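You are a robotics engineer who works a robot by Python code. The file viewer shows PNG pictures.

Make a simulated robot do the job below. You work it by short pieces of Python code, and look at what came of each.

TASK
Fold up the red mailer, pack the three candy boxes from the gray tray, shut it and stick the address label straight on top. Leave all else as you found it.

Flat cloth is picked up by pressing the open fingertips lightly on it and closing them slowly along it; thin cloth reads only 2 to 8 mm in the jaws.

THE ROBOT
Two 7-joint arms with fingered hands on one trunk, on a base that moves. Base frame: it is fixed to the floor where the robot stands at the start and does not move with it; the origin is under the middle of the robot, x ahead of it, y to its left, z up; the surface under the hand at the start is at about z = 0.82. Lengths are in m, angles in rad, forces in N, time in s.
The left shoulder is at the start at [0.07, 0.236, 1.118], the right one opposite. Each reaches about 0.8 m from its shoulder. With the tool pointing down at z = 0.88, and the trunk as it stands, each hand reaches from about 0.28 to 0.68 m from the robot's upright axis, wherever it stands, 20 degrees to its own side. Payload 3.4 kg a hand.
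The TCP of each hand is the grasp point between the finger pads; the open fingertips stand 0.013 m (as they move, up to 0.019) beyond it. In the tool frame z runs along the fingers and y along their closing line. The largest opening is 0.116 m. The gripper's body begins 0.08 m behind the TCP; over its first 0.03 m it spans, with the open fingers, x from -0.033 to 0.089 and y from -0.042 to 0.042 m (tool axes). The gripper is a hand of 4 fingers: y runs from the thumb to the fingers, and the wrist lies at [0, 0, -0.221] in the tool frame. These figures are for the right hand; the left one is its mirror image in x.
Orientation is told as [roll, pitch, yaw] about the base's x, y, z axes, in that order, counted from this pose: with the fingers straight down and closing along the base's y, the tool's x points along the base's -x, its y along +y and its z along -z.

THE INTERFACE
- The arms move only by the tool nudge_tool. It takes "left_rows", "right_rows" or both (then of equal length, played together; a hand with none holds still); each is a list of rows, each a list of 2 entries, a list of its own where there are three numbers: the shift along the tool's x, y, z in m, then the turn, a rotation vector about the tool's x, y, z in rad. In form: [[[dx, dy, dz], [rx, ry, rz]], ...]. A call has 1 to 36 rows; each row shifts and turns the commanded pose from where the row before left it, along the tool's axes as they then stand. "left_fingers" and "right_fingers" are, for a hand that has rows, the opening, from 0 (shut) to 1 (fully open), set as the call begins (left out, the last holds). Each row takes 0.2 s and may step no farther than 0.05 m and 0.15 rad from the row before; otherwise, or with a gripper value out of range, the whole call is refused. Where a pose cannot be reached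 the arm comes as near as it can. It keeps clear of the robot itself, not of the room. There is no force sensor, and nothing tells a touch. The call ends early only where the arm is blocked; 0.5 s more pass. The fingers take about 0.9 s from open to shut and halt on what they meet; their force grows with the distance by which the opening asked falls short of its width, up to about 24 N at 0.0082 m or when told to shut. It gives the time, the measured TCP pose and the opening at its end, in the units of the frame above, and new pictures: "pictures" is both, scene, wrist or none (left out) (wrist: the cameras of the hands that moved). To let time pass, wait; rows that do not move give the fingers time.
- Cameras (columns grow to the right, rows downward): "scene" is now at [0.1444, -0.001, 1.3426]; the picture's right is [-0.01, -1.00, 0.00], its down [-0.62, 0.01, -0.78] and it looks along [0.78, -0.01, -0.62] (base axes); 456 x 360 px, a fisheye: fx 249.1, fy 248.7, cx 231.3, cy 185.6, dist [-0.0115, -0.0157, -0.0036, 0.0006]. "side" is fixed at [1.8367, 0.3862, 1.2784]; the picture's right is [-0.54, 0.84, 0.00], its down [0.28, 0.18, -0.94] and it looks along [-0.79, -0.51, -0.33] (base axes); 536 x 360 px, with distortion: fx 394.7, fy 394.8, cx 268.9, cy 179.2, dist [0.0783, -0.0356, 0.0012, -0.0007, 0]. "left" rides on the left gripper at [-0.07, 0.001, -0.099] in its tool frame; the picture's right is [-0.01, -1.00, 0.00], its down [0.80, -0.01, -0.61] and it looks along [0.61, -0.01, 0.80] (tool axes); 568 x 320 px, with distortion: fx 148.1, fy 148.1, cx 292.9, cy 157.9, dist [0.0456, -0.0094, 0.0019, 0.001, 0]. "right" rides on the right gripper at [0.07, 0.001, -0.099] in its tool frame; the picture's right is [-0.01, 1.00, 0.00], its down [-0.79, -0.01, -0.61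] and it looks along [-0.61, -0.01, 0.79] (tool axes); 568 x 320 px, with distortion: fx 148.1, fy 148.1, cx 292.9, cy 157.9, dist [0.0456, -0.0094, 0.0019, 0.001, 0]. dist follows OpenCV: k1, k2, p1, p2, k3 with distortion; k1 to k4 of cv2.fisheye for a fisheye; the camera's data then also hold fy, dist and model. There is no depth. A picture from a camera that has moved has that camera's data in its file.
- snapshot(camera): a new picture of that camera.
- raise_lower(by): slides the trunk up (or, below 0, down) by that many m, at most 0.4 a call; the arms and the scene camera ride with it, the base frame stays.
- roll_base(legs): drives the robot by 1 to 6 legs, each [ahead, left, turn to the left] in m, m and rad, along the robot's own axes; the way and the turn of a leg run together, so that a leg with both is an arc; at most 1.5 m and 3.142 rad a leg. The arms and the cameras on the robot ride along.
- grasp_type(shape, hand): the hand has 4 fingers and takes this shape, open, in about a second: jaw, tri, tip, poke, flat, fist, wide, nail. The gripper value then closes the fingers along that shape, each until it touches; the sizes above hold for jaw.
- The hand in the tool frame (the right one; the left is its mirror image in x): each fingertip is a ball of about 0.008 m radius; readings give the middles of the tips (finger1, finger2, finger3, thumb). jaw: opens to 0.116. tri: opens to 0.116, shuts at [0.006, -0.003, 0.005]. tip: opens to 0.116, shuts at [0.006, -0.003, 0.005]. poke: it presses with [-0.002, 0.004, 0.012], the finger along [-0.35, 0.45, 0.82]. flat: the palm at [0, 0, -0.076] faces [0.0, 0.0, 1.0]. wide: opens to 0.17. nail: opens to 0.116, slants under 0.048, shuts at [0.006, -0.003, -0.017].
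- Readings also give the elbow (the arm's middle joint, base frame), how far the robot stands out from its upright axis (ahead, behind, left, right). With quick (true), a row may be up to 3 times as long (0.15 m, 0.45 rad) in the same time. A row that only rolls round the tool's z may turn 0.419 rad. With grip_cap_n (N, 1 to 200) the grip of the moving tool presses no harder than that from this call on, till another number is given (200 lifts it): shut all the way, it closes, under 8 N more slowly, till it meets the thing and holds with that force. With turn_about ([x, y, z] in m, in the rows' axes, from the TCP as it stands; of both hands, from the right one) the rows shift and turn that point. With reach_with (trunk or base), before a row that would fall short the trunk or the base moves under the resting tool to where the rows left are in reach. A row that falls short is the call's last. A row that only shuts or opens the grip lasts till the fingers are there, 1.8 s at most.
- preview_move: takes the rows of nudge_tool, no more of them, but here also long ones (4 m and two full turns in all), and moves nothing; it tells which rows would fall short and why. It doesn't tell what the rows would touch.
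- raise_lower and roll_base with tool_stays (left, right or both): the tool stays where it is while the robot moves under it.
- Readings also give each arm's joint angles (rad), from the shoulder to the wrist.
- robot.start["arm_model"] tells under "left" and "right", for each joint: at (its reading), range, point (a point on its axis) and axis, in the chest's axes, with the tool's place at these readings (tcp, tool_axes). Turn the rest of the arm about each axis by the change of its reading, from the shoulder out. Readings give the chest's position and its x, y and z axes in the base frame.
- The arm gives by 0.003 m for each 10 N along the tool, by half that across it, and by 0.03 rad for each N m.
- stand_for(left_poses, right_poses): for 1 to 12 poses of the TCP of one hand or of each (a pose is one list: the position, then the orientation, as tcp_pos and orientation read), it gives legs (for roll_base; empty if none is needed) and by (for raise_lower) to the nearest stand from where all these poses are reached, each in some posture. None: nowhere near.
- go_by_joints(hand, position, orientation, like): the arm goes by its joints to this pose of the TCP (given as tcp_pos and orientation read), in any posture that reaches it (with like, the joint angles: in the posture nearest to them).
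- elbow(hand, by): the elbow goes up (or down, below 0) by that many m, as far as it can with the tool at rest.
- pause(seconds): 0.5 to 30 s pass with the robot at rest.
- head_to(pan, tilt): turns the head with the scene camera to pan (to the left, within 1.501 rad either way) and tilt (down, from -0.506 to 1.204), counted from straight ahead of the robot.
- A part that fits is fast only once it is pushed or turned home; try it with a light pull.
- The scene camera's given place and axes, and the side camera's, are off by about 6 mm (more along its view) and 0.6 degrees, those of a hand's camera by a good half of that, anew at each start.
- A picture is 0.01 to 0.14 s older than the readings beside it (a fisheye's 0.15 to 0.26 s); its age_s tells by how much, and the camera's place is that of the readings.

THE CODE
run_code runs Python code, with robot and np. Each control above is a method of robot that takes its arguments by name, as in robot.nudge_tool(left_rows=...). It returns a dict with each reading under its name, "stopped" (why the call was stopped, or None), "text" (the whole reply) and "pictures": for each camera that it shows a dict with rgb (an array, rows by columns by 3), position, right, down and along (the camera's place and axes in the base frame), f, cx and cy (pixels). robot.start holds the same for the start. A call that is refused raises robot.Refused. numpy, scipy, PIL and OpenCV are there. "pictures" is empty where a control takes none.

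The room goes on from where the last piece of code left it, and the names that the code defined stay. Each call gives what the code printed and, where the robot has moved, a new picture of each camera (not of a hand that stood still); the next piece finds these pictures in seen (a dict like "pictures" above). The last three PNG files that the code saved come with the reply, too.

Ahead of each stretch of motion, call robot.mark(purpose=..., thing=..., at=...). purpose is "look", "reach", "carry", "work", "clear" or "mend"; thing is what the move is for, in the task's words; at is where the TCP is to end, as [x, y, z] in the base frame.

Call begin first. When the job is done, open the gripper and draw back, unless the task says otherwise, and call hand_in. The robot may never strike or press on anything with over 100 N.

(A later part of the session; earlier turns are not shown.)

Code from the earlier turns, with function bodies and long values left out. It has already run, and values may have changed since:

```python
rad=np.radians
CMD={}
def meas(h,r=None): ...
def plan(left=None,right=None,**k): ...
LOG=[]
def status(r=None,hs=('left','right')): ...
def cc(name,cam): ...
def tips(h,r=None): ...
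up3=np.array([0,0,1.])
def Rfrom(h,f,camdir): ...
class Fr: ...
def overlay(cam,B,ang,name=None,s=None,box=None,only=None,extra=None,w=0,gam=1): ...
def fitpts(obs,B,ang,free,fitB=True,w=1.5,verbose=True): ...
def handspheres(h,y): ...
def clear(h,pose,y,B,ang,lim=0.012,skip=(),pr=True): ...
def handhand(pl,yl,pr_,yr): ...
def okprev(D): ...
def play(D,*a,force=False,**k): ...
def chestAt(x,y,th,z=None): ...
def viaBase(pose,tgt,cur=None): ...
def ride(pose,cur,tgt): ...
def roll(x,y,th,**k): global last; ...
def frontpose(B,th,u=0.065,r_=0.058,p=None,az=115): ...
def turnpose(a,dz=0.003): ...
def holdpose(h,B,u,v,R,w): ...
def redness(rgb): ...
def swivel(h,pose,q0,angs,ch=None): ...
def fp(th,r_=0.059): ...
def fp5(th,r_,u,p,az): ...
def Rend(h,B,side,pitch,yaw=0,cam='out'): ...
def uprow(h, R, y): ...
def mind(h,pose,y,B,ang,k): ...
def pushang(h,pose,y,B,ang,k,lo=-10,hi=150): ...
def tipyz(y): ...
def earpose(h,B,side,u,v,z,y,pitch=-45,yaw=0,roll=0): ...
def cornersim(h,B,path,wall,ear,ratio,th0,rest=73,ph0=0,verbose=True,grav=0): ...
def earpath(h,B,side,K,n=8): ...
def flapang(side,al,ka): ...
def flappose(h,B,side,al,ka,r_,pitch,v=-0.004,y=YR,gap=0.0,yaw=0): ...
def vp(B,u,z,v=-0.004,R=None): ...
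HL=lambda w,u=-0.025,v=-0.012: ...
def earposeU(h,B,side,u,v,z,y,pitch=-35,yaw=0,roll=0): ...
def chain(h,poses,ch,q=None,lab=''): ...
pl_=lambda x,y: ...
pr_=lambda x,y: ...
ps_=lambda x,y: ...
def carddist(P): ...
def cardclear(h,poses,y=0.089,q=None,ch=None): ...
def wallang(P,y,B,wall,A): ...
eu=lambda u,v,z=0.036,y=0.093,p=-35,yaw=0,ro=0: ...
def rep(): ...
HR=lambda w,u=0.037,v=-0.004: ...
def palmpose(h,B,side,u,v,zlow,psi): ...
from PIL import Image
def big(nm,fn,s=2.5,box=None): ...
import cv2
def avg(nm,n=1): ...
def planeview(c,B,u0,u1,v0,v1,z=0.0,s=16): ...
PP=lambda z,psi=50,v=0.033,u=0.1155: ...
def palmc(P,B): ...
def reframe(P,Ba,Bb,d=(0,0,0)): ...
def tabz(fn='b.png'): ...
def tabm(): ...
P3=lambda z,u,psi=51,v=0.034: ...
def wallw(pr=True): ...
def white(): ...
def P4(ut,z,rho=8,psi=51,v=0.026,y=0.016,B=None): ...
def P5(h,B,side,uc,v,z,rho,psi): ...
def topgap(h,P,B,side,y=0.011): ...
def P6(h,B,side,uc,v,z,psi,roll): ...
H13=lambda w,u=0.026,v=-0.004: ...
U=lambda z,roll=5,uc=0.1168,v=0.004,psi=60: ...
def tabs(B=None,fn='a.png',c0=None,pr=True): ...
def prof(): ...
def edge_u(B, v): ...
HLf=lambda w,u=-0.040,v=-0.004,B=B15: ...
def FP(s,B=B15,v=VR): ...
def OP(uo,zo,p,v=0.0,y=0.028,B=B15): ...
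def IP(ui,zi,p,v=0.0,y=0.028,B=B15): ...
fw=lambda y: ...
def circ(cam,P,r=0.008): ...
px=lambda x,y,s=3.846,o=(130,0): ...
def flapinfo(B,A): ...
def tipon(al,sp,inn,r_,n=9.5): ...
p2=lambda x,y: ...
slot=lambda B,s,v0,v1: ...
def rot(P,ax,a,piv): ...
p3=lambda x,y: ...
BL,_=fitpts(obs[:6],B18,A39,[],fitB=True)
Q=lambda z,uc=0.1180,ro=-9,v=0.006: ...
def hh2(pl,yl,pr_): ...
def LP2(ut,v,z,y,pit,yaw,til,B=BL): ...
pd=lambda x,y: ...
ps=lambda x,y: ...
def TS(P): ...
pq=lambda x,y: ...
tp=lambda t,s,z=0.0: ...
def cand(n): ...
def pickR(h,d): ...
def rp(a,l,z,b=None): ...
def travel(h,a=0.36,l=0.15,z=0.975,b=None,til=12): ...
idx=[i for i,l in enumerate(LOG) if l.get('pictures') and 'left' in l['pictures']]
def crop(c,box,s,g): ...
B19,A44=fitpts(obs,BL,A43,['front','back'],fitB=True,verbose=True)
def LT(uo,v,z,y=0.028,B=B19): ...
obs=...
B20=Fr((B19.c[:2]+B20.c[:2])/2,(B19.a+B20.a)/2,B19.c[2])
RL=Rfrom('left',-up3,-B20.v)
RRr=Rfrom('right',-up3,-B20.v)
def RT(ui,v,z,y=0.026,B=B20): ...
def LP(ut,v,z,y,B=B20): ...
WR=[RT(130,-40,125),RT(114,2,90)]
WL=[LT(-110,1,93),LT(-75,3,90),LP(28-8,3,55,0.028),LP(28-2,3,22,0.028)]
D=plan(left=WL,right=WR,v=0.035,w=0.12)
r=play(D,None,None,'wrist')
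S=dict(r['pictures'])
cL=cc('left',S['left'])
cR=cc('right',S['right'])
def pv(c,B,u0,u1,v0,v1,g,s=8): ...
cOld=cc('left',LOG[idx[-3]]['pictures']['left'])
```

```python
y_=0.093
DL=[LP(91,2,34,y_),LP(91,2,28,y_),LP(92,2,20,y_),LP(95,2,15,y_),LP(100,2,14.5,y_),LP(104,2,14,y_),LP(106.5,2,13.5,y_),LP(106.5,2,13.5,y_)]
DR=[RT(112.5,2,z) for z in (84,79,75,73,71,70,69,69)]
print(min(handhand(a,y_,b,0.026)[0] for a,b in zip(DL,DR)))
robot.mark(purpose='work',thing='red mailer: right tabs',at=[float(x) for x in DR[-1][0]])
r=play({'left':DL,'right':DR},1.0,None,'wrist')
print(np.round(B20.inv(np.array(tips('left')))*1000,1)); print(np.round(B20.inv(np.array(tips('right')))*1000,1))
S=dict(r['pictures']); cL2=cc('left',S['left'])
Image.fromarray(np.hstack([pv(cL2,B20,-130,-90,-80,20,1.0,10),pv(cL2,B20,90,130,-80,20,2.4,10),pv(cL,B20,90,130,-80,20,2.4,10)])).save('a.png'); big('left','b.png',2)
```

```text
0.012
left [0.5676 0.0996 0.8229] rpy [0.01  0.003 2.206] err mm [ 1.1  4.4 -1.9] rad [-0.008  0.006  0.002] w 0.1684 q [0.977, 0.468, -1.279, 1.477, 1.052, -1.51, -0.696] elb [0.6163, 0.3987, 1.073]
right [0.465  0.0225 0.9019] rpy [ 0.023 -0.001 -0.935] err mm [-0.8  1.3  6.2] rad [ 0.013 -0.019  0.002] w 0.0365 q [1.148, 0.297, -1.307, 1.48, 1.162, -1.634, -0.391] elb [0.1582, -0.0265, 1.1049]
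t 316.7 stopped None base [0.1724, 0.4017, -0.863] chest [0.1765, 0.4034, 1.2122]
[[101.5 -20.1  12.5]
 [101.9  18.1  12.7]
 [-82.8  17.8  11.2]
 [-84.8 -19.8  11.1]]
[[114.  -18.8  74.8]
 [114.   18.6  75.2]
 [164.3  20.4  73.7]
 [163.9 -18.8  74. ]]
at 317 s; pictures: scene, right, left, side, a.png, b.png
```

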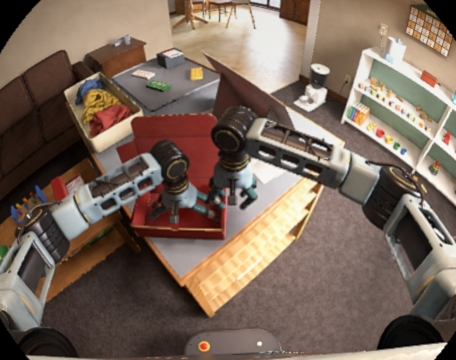

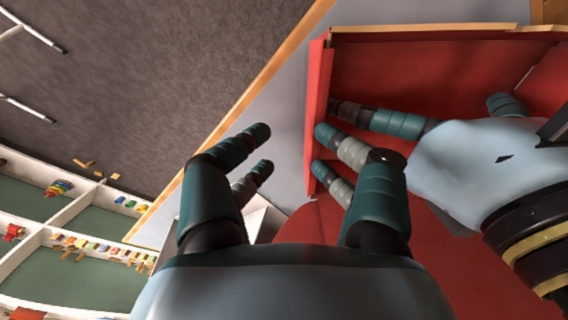

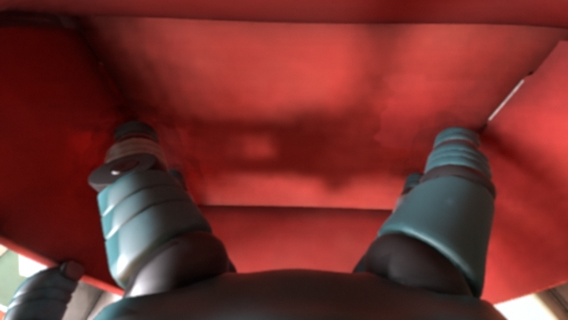

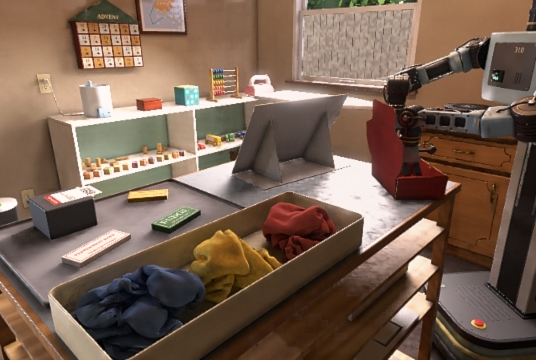

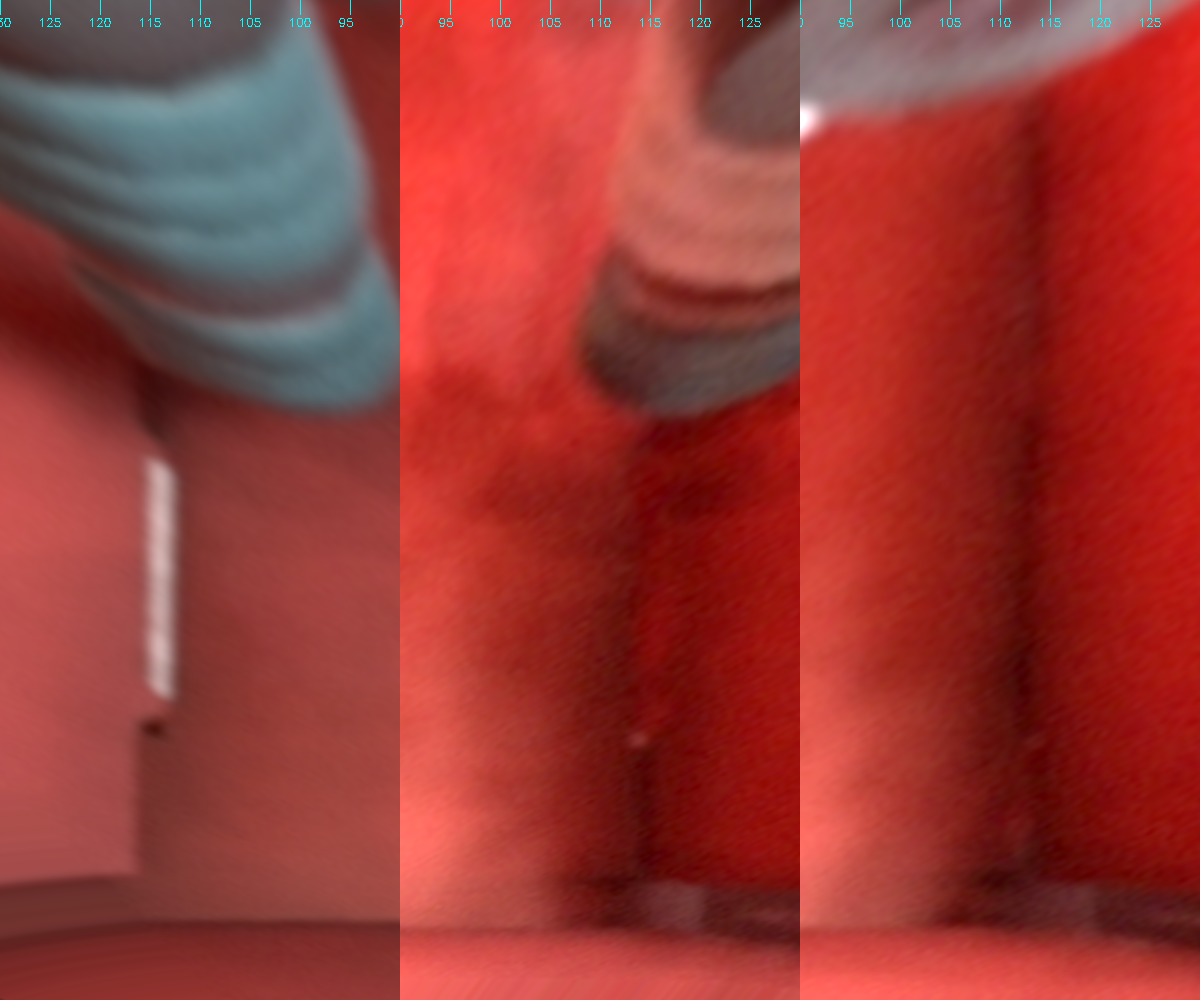

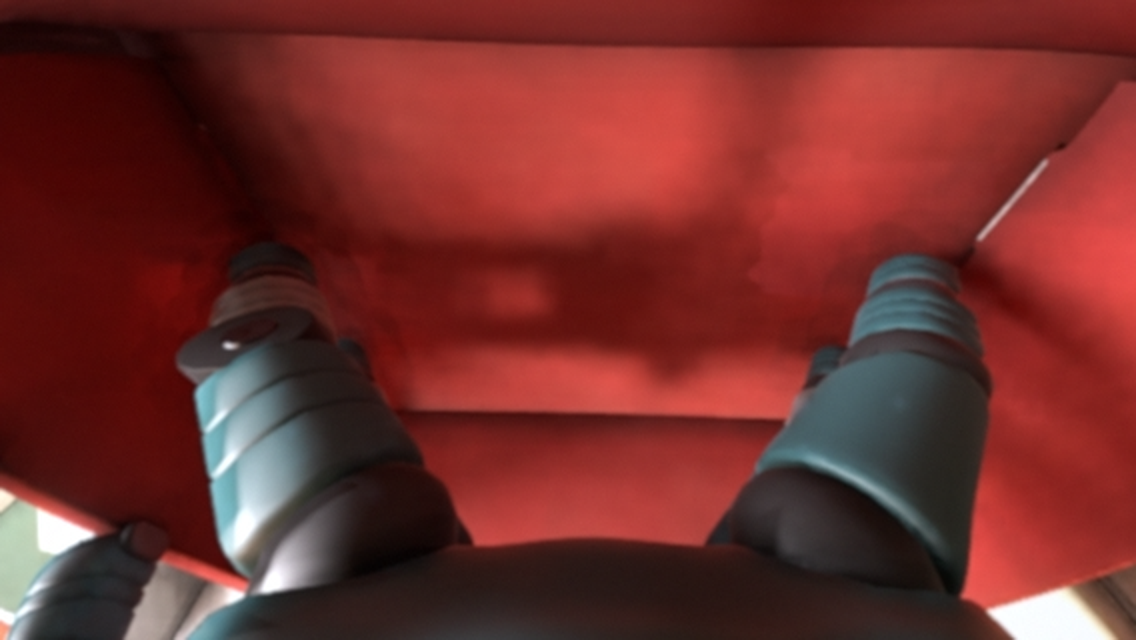

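```python
def LM(ut,v,z,y=0.093,B=B20): return (B.p((ut+1000*y)/1000,v/1000,z/1000)-RL[:,2]*tipyz(y),RL)
DL=[LM(-88,2,17),LM(-96,2,21),LM(-101,2,22),LM(-105,2,22),LM(-105.5,2,19),LM(-105.5,2,16),LM(-105.5,2,14),LM(-105.5,2,14)]
robot.mark(purpose='work',thing='red mailer: left tabs',at=[float(x) for x in DL[-1][0]])
r=play({'left':DL},None,None,'wrist')
status()
print(np.round(B20.inv(np.array(tips('left')))*1000,1)); print(np.round(B20.inv(np.array(tips('right')))*1000,1))
S=dict(r['pictures']); cL3=cc('left',S['left'])
Image.fromarray(np.hstack([pv(cL3,B20,-130,-90,-80,20,1.0,10),pv(cL3,B20,90,130,-80,20,2.4,10),pv(cL2,B20,-130,-90,-80,20,1.0,10)])).save('a.png'); big('left','b.png',2)
```

```text
left [0.5816 0.1111 0.8246] rpy [-0.012  0.004  2.203] err mm [-5.9  0.5 -0.7] rad [ 0.004 -0.012 -0.001] w 0.1701 q [0.974, 0.518, -1.274, 1.504, 1.054, -1.517, -0.719] elb [0.6212, 0.4129, 1.0745]
t 318.9 stopped None base [0.1723, 0.4016, -0.863] chest [0.1736, 0.4013, 1.213]
left [0.5816 0.1111 0.8246] rpy [-0.012  0.004  2.203] err mm [-5.9  0.5 -0.7] rad [ 0.004 -0.012 -0.001] w 0.1701 q [0.974, 0.518, -1.274, 1.504, 1.054, -1.517, -0.719] elb [0.6212, 0.4129, 1.0745]
right [0.4638 0.0205 0.9006] rpy [ 0.029 -0.001 -0.932] err mm [-2.  -0.7  4.9] rad [ 0.016 -0.024  0.005] w 0.0379 q [1.147, 0.297, -1.306, 1.48, 1.164, -1.632, -0.393] elb [0.1582, -0.0265, 1.1049]
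t 318.9 stopped None base [0.1723, 0.4016, -0.863] chest [0.1736, 0.4013, 1.213]
[[  87.   -20.7   13.5]
 [  86.7   16.9   14.7]
 [-102.    17.2   15.8]
 [-102.6  -20.5   14.9]]
[[113.6 -18.5  74.7]
 [113.1  20.4  74.1]
 [166.4  21.3  72.3]
 [166.1 -17.8  72.5]]
at 319 s; pictures: scene, left, side, a.png, b.png
```

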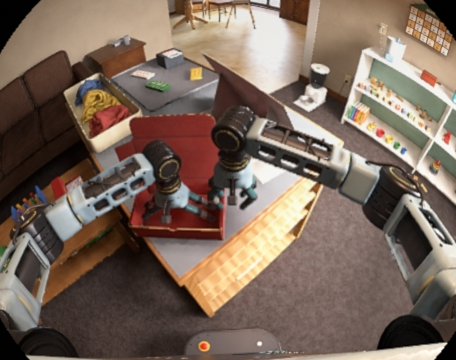

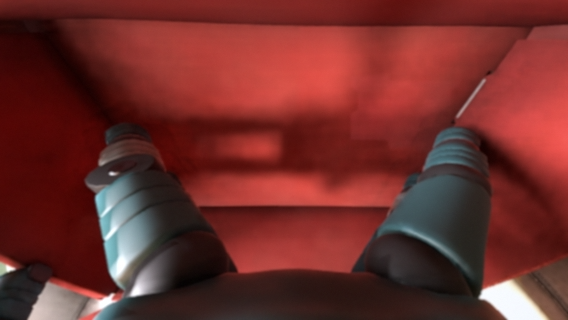

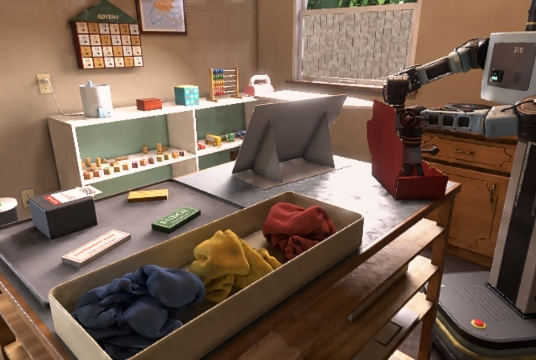

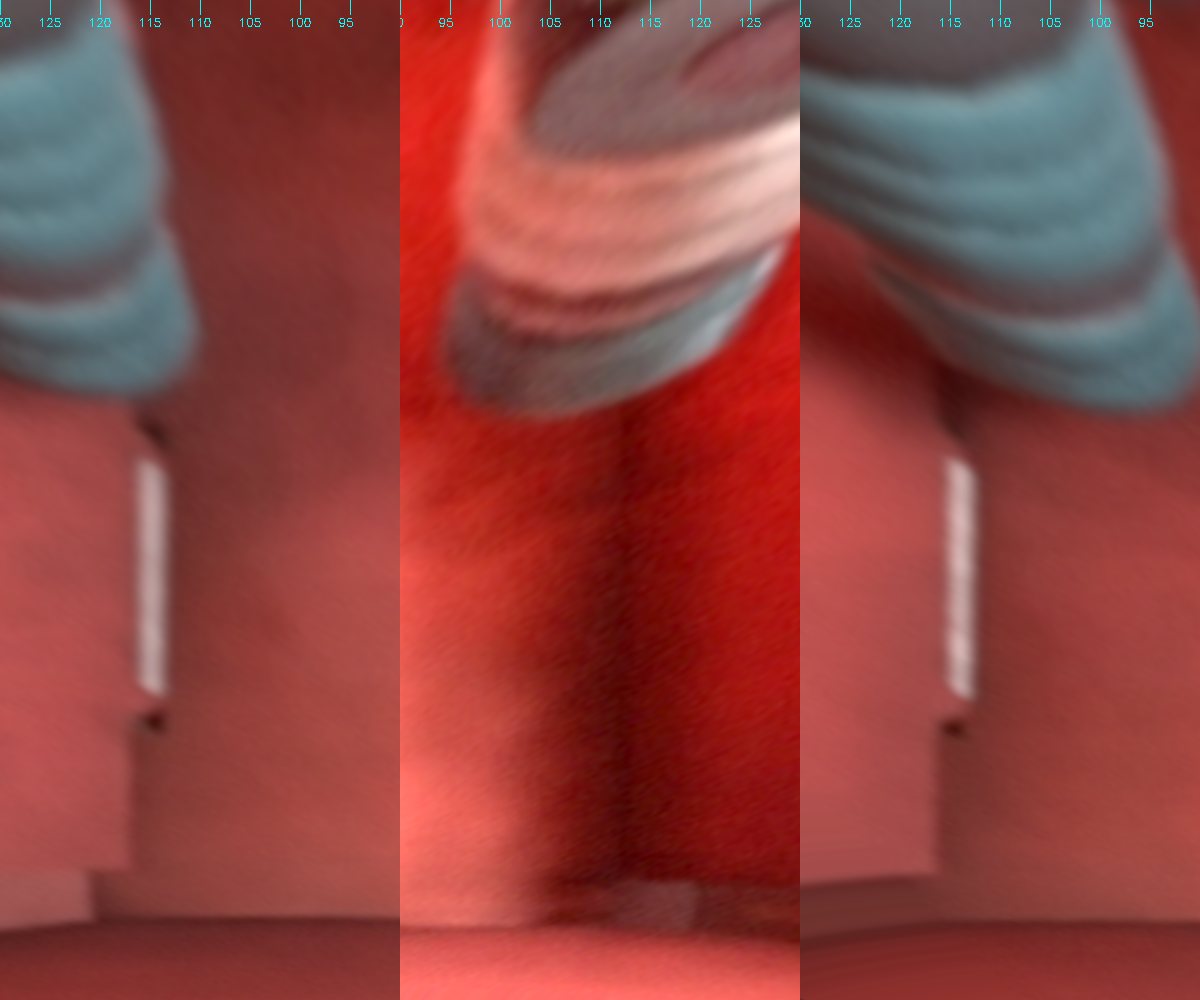

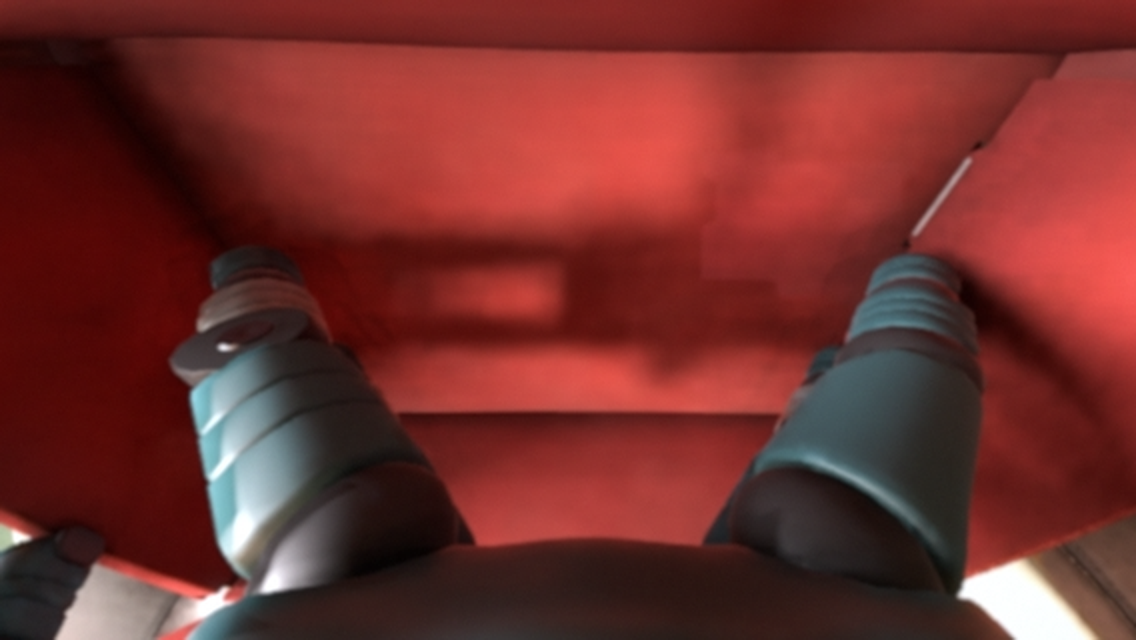

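```python
DL=[LM(-107.5,2,14),LM(-108.5,2,12),LM(-108.5,2,10),LM(-108.5,2,8.5),LM(-108.5,2,8.5)]
r=play({'left':DL},None,None,'wrist')
status()
print(np.round(B20.inv(np.array(tips('left')))*1000,1)); print(np.round(B20.inv(np.array(tips('right')))*1000,1))
S=dict(r['pictures']); cL4=cc('left',S['left'])
Image.fromarray(np.hstack([pv(cL4,B20,-130,-90,-80,20,1.0,10),pv(cL4,B20,90,130,-80,20,2.4,10),pv(cL3,B20,-130,-90,-80,20,1.0,10)])).save('a.png'); big('left','b.png',2)
```

```text
left [0.5863 0.1134 0.819 ] rpy [-0.01   0.004  2.205] err mm [-3.6  1.1 -0.8] rad [ 0.003 -0.01   0.001] w 0.165 q [0.965, 0.525, -1.276, 1.497, 1.051, -1.504, -0.728] elb [0.6207, 0.4157, 1.0728]
t 320.6 stopped None base [0.1724, 0.4016, -0.863] chest [0.1742, 0.4017, 1.2124]
left [0.5863 0.1134 0.819 ] rpy [-0.01   0.004  2.205] err mm [-3.6  1.1 -0.8] rad [ 0.003 -0.01   0.001] w 0.165 q [0.965, 0.525, -1.276, 1.497, 1.051, -1.504, -0.728] elb [0.6207, 0.4157, 1.0728]
right [0.4657 0.0221 0.9009] rpy [ 0.029 -0.001 -0.932] err mm [-0.1  0.9  5.2] rad [ 0.016 -0.024  0.005] w 0.0372 q [1.147, 0.295, -1.306, 1.48, 1.164, -1.632, -0.393] elb [0.1582, -0.0265, 1.1049]
t 320.6 stopped None base [0.1724, 0.4016, -0.863] chest [0.1742, 0.4017, 1.2124]
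[[  81.8  -19.6    8.1]
 [  81.5   18.     9.3]
 [-103.6   17.4    8. ]
 [-105.1  -18.8    7.4]]
[[110.2 -17.4  73.1]
 [111.4  20.1  74.3]
 [163.9  21.2  72.6]
 [163.6 -17.9  72.8]]
at 321 s; pictures: scene, left, side, a.png, b.png
```

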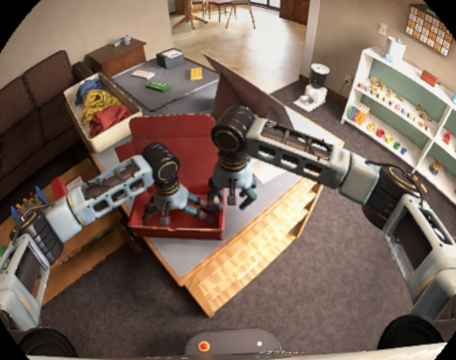

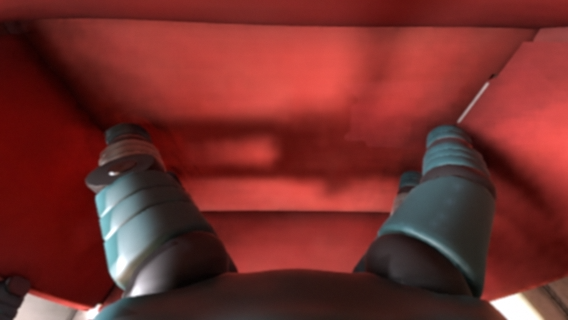

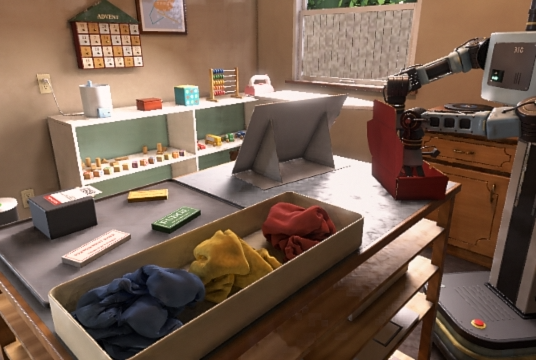

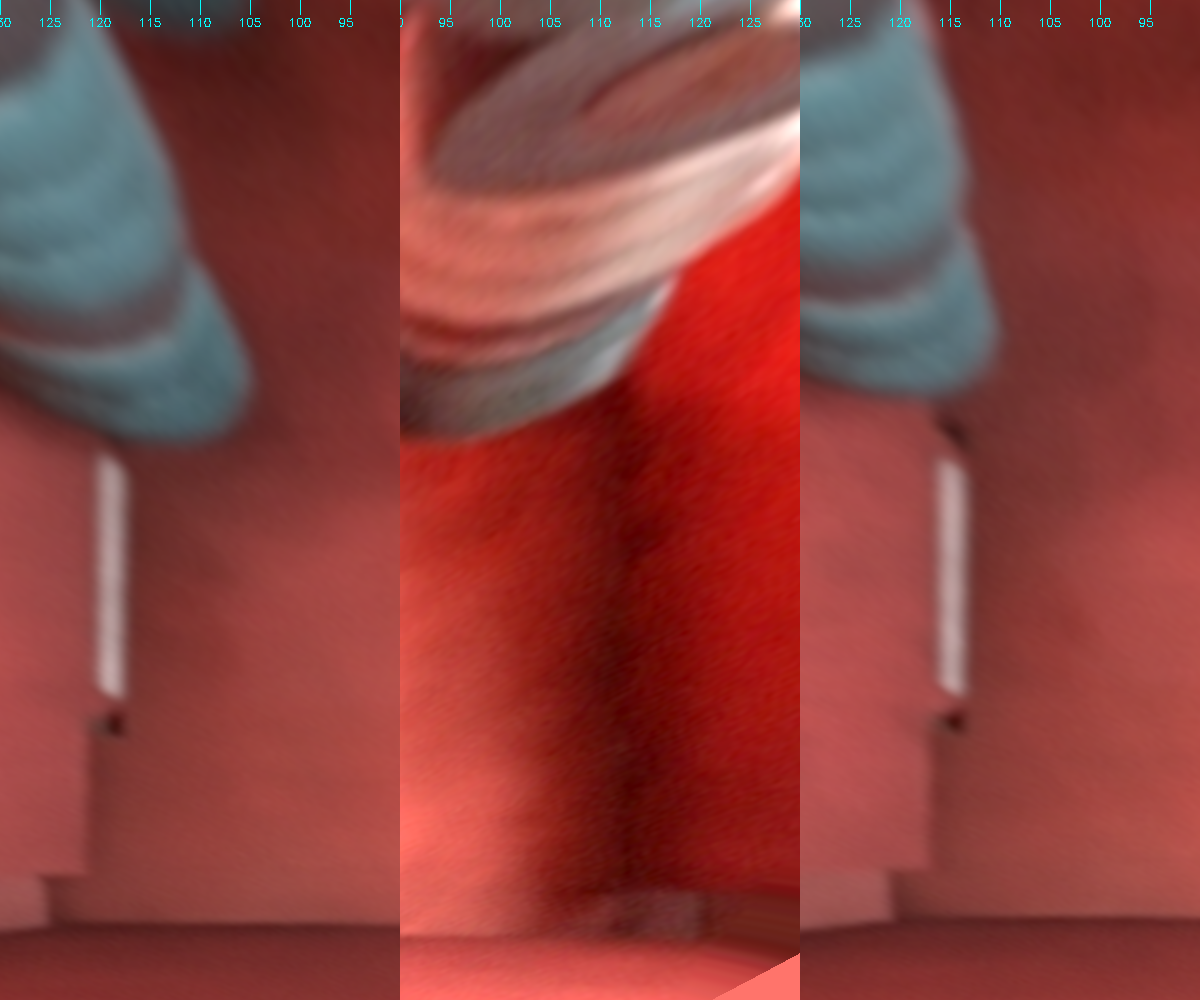

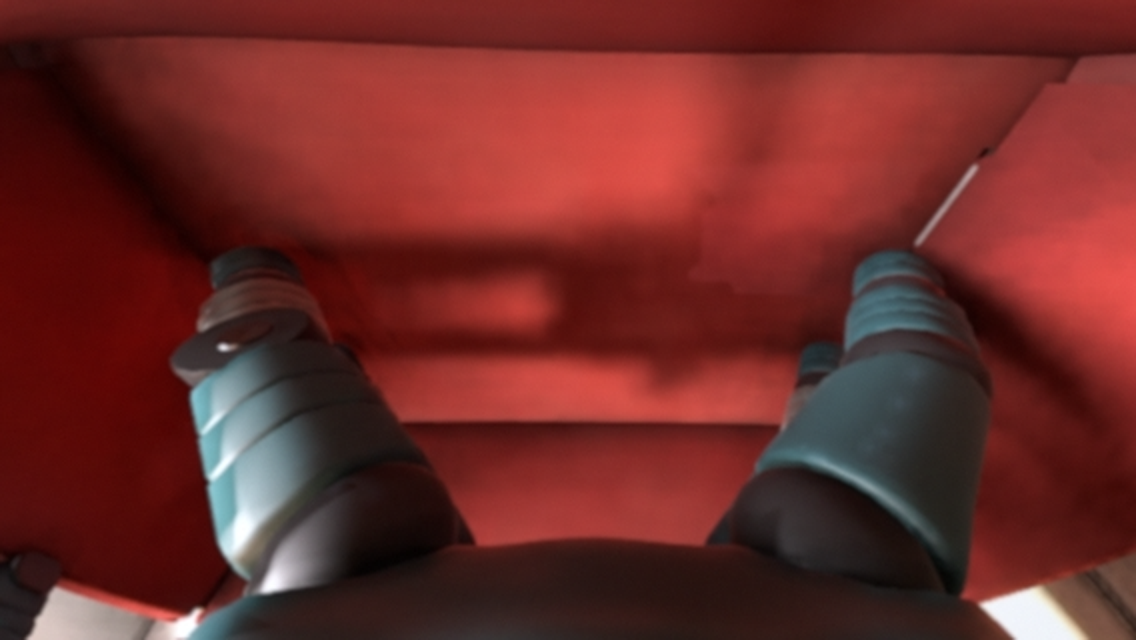

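```python
B21=Fr(B20.p(-0.0035,0,0)[:2],B20.a,B20.c[2])
def LI(ui,v,z,y=0.028,B=B21): return (B.p(ui/1000-y,v/1000,z/1000)-RL[:,2]*tipyz(y),RL)
def RM(ut,v,z,y=0.093,B=B21): return (B.p(ut/1000+y,v/1000,z/1000)-RRr[:,2]*tipyz(y),RRr)
C_=lambda R,u,v,z:(B21.p(u/1000,v/1000,z/1000),R)
print(B21.inv(CMD['left'][0])*1000,B21.inv(CMD['right'][0])*1000)
DL=[C_(RL,*a) for a in [(-4,2,3),(-3,0,25),(-3,-3,55),(-8,-5,82),(-35,-5,98),(-75,-3,104),(-112,0,106),(-134,2,106),(-141,2,106),(-141,2,106),(-141,2,106)]]
DR=[C_(RRr,*a) for a in [(143,2,85),(160,0,97),(166,-3,100),(160,-5,100),(135,-5,100),(98,-3,100),(58,0,96),(24,2,82),(6,2,58),(2,2,36),(2,2,26)]]
print([handhand(a,0.093,b,0.026)[0] for a,b in zip(DL,DR)])
for a,b in zip(DL,DR): clear('left',a,0.093,B21,A44,lim=0.005); clear('right',b,0.026,B21,A44,lim=0.005)
print(okprev({'left':DL,'right':DR}), cardclear('right',DR,0.026))
```

```text
[-12.    2.   -3.7] [142.           2.          72.19047619]
[0.036, 0.044, 0.035, 0.023, 0.018, 0.018, 0.013, -0.004, -0.008, -0.002, 0.0]
   left 
   right 
   left 
   right 
   left 
   right 
   left 
   right 
   left 
   right 
   left 
   right 
   left 
   right 
   left 
   right 
   left 
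   right 
   left 
   right 
   left 
   right 
True [128, 125, 126, 129, 140, 152, 168, 188, 203, 209, 209]
at 321 s; pictures: scene, side
```

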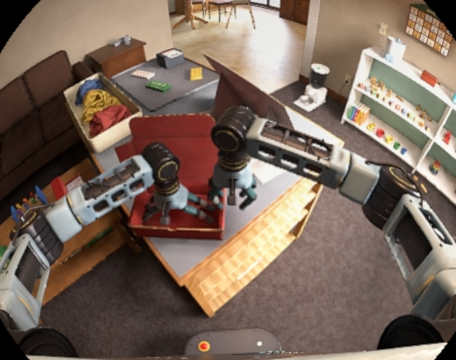

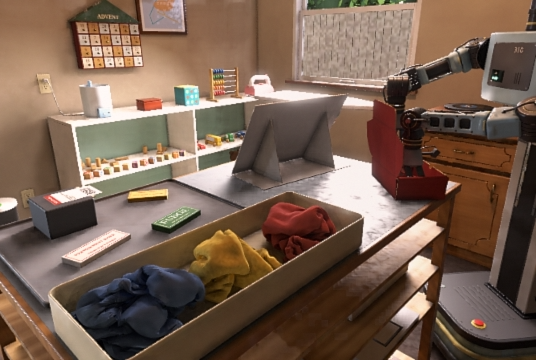

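```python
robot.mark(purpose='reach',thing='red mailer: left tabs',at=[float(x) for x in LI(-113,2,92)[0]])
r=play({'left':DL[:4],'right':DR[:4]},None,None,None,quiet=True)
DL2=[C_(RL,-30,-5,104),C_(RL,-72,-3,108),C_(RL,-112,0,106),C_(RL,-134,2,100),LI(-113,2,96),LI(-113,2,92),LI(-113,2,91)]
DR2=DR[4:]
print([handhand(a,0.028,b,0.026)[0] for a,b in zip(DL2,DR2)])
r=play({'left':DL2,'right':DR2},fw(0.028),None,'wrist')
print(np.round(B21.inv(np.array(tips('left')))*1000,1)); print(np.round(B21.inv(np.array(tips('right')))*1000,1))
S=dict(r['pictures']); cL=cc('left',S['left']); cR=cc('right',S['right'])
overlay(cR,B21,A44,'a.png',box=(0,0,568,320),only=('floor','front','back','iL','iR'),extra=[slot(B21,s,a,b) for s in (1,-1) for a,b in ((-53,-23),(23,53))],gam=0.7);
overlay(cL,B21,A44,'b.png',box=(130,0,430,250),only=('floor','front','back','iL','sL'),extra=[circ(cL,p) for p in tips('left')]);
```

```text
[0.042, 0.047, 0.047, 0.038, 0.036, 0.04, 0.039]
left [0.6925 0.1899 0.9157] rpy [0.000e+00 1.000e-03 2.206e+00] err mm [-1.4  1.2 -2.2] rad [-0.001 -0.001  0.002] w 0.039 q [1.045, 0.883, -1.11, 1.67, 1.248, -1.637, -0.941] elb [0.6585, 0.4952, 1.1231]
right [0.5766 0.1054 0.8465] rpy [ 0.006  0.003 -0.935] err mm [-2.   1.4 -3. ] rad [ 0.006 -0.003  0.002] w 0.0368 q [1.155, -0.305, -1.389, 0.71, 1.087, -1.457, -0.497] elb [0.2742, 0.0894, 1.1122]
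t 324.8 stopped None base [0.1723, 0.4016, -0.863] chest [0.1766, 0.4016, 1.2131]
[[-112.4  -19.5   87.2]
 [-112.8   19.4   86.4]
 [-168.7   19.4   87.1]
 [-167.7  -17.9   87.3]]
[[-23.  -19.7  18.3]
 [-23.4  19.2  19.2]
 [ 28.9  19.6  18.7]
 [ 28.5 -19.5  19.1]]
a.png box (0, 0, 568, 320) s 2.641
b.png box (130, 0, 430, 250) s 4.0
at 325 s; pictures: scene, right, left, side, a.png, b.png
```

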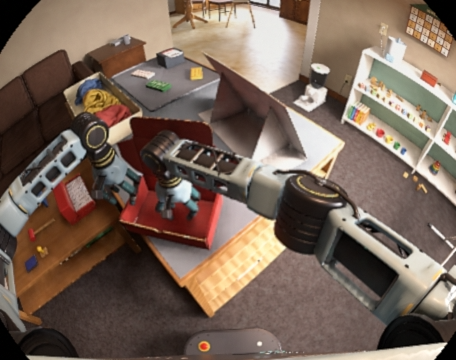

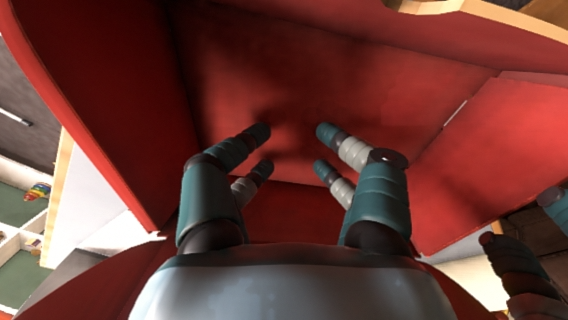

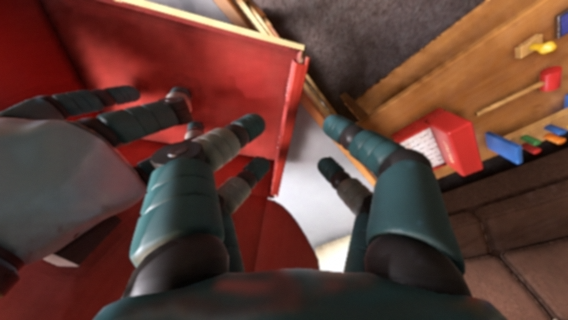

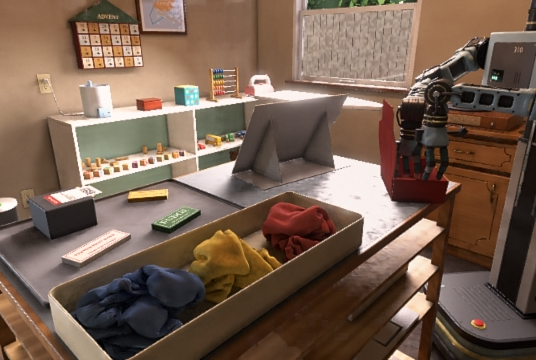

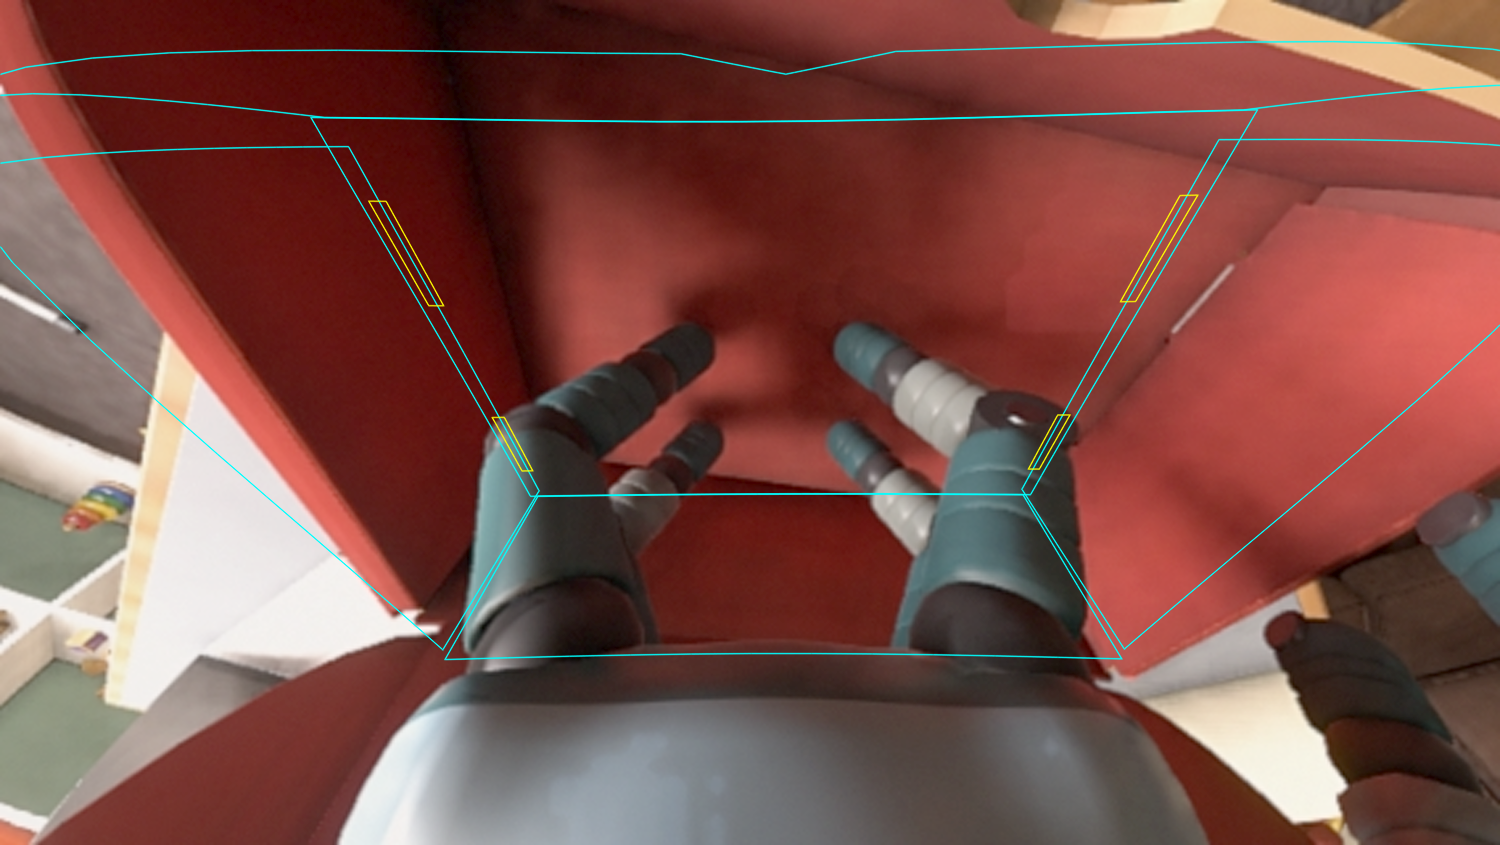

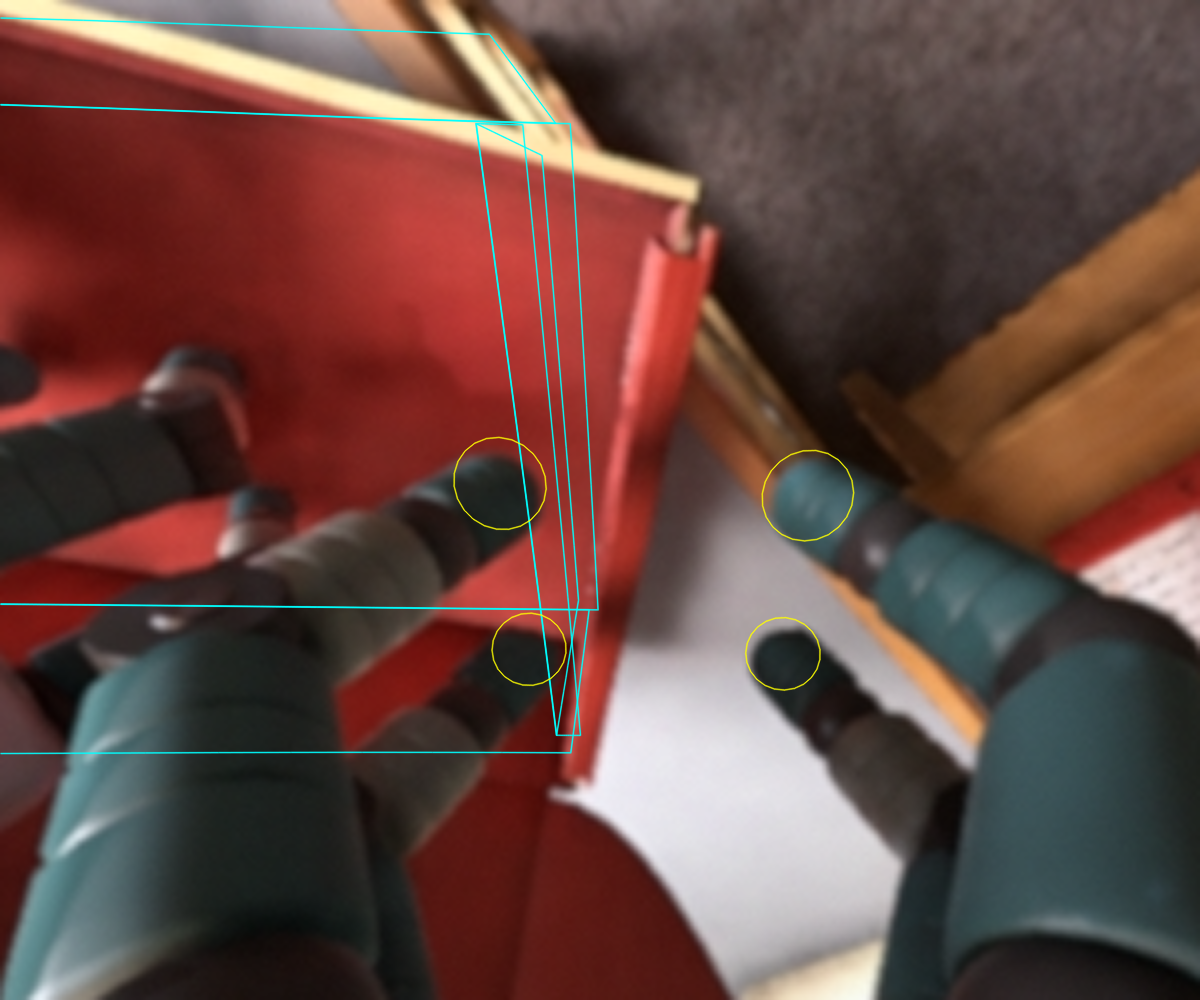

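```python
cS=cc('scene',S['scene']); p26=lambda x,y:(x/2.641-0.3,y/2.641-0.3); p4=lambda x,y:(x/4+130-0.4,y/4-0.4)
obs=[(cR,'floor',(-114,-69.9,1.5),p26(1322,187)),(cR,'floor',(-111.5,-53,1.5),p26(1247,251)),(cR,'floor',(-111.5,-23,1.5),p26(1167,340)),(cR,'oL',(-187.5,72.5,0),p26(1125,675)),(cR,'oR',(187.5,72.5,0),p26(397,615)),(cR,'front',(0,-129,0),p26(1140,25)),
     (cL,'oL',(-187.5,-72.5,0),p4(710,228)),(cL,'oL',(-187.5,72.5,0),p4(588,785)),(cL,'front',(-117,-140,0),p4(697,190))]
B22,A45=fitpts(obs,Fr(B21.c[:2]+[0.005,0.008],B21.a-rad(11),B21.c[2]),A44,['front'],fitB=True); print(B21.inv(B22.c)*1000)
overlay(cR,B22,A45,'a.png',box=(0,0,568,320),only=('floor','front','back','iL','iR','lid'),gam=0.7);
overlay(cL,B22,A45,'b.png',box=(130,0,430,250),only=('floor','front','back','iL','sL'));
overlay(cS,B22,A45,'c.png');
print('corners t,s',[TS(B22.p(a*0.1206,b*0.073,0))[:2].tolist() for a in (-1,1) for b in (-1,1)])
clear('right',meas('right'),0.026,B22,A45,lim=0.03); clear('left',meas('left'),0.028,B22,A45,lim=0.03)
print([s for s in handspheres('right',0.026) if s[0][:3] not in ('tip','dis','pro')])
```

```text
Traceback (most recent call last):
  File "code232", line 2, in <module>
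    cS=cc('scene',S['scene']); p26=lambda x,y:(x/2.641-0.3,y/2.641-0.3); p4=lambda x,y:(x/4+130-0.4,y/4-0.4)
                  ~^^^^^^^^^
KeyError: 'scene'
at 325 s; pictures: none, as the robot has not moved
```

```python
S['scene']=robot.snapshot(camera='scene')['pictures']['scene']
cS=cc('scene',S['scene']); p26=lambda x,y:(x/2.641-0.3,y/2.641-0.3); p4=lambda x,y:(x/4+130-0.4,y/4-0.4)
obs=[(cR,'floor',(-114,-69.9,1.5),p26(1322,187)),(cR,'floor',(-111.5,-53,1.5),p26(1247,251)),(cR,'floor',(-111.5,-23,1.5),p26(1167,340)),(cR,'oL',(-187.5,72.5,0),p26(1125,675)),(cR,'oR',(187.5,72.5,0),p26(397,615)),(cR,'front',(0,-129,0),p26(1140,25)),
     (cL,'oL',(-187.5,-72.5,0),p4(710,228)),(cL,'oL',(-187.5,72.5,0),p4(588,785)),(cL,'front',(-117,-140,0),p4(697,190))]
B22,A45=fitpts(obs,Fr(B21.c[:2]+[0.005,0.008],B21.a-rad(11),B21.c[2]),A44,['front'],fitB=True); print(B21.inv(B22.c)*1000)
overlay(cR,B22,A45,'a.png',box=(0,0,568,320),only=('floor','front','back','iL','iR','lid'),gam=0.7);
overlay(cL,B22,A45,'b.png',box=(130,0,430,250),only=('floor','front','back','iL','sL'));
overlay(cS,B22,A45,'c.png');
print('corners t,s',[TS(B22.p(a*0.1206,b*0.073,0))[:2].tolist() for a in (-1,1) for b in (-1,1)])
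clear('right',meas('right'),0.026,B22,A45,lim=0.03); clear('left',meas('left'),0.028,B22,A45,lim=0.03)
print([s for s in handspheres('right',0.026) if s[0][:3] not in ('tip','dis','pro')])
```

```text
c [0.5928 0.1268 0.8235] a -155.91 {'front': np.float64(85.1)} res [[0.7, 3.2], [4.1, 2.1], [2.7, 2.1], [2.1, -0.3], [0.8, -5.4], [-14.4, -7.7], [8.4, 4.5], [2.9, -1.9], [11.0, 4.5]]
[-22.95037051  -7.96608988   0.        ]
a.png box (0, 0, 568, 320) s 2.641
b.png box (130, 0, 430, 250) s 4.0
c.png box (100, 99, 254, 265) s 6.024
corners t,s [[0.223, -0.034], [0.305, 0.087], [0.023, 0.102], [0.106, 0.223]]
   right floor: tipb- 12, tipc- 12, tipb+ 12, tipc+ 12 | back: proxb- 22, distb- 22, tipb- 26 | lid: proxb- 22, distb- 22, palm 27 | tuck: wrist 25 | eBR: distc- 27 | eFR: distc- 29 | oR: distc- 30 | sR: distc- 23, proxc- 24 | iR: distc- 23, proxc- 24 | table: tipb- 15, tipc- 15, tipb+ 15, tipc+ 15
   left eBL: tipb+ 29 | eFL: tipc- 25, tipc+ 29 | oL: tipc- 21, tipb+ 24, tipb- 27, distc- 28 | sL: tipb+ 19, tipc- 21, tipc+ 25, distb+ 26 | iL: tipb+ 19, tipc+ 25, tipc- 26, distb+ 26
[('palm', [-0.018, -0.027, -0.091], 0.015), ('palm', [-0.018, -0.027, -0.11], 0.015), ('palm', [-0.018, 0, -0.091], 0.015), ('palm', [-0.018, 0, -0.11], 0.015), ('palm', [-0.018, 0.027, -0.091], 0.015), ('palm', [-0.018, 0.027, -0.11], 0.015), ('palm', [0, -0.027, -0.091], 0.015), ('palm', [0, -0.027, -0.11], 0.015), ('palm', [0, 0, -0.091], 0.015), ('palm', [0, 0, -0.11], 0.015), ('palm', [0, 0.027, -0.091], 0.015), ('palm', [0, 0.027, -0.11], 0.015), ('palm', [0.018, -0.027, -0.091], 0.015), ('palm', [0.018, -0.027, -0.11], 0.015), ('palm', [0.018, 0, -0.091], 0.015), ('palm', [0.018, 0, -0.11], 0.015), ('palm', [0.018, 0.027, -0.091], 0.015), ('palm', [0.018, 0.027, -0.11], 0.015), ('neck',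 [0, 0, -0.135], 0.036), ('neck', [0, 0, -0.155], 0.036), ('neck', [0, 0, -0.175], 0.036), ('wrist', [0, 0, -0.221], 0.05), ('cam', [0.074, 0, -0.103], 0.019), ('cam', [0.05, 0, -0.12], 0.01)]
at 325 s; pictures: a.png, b.png, c.png
```

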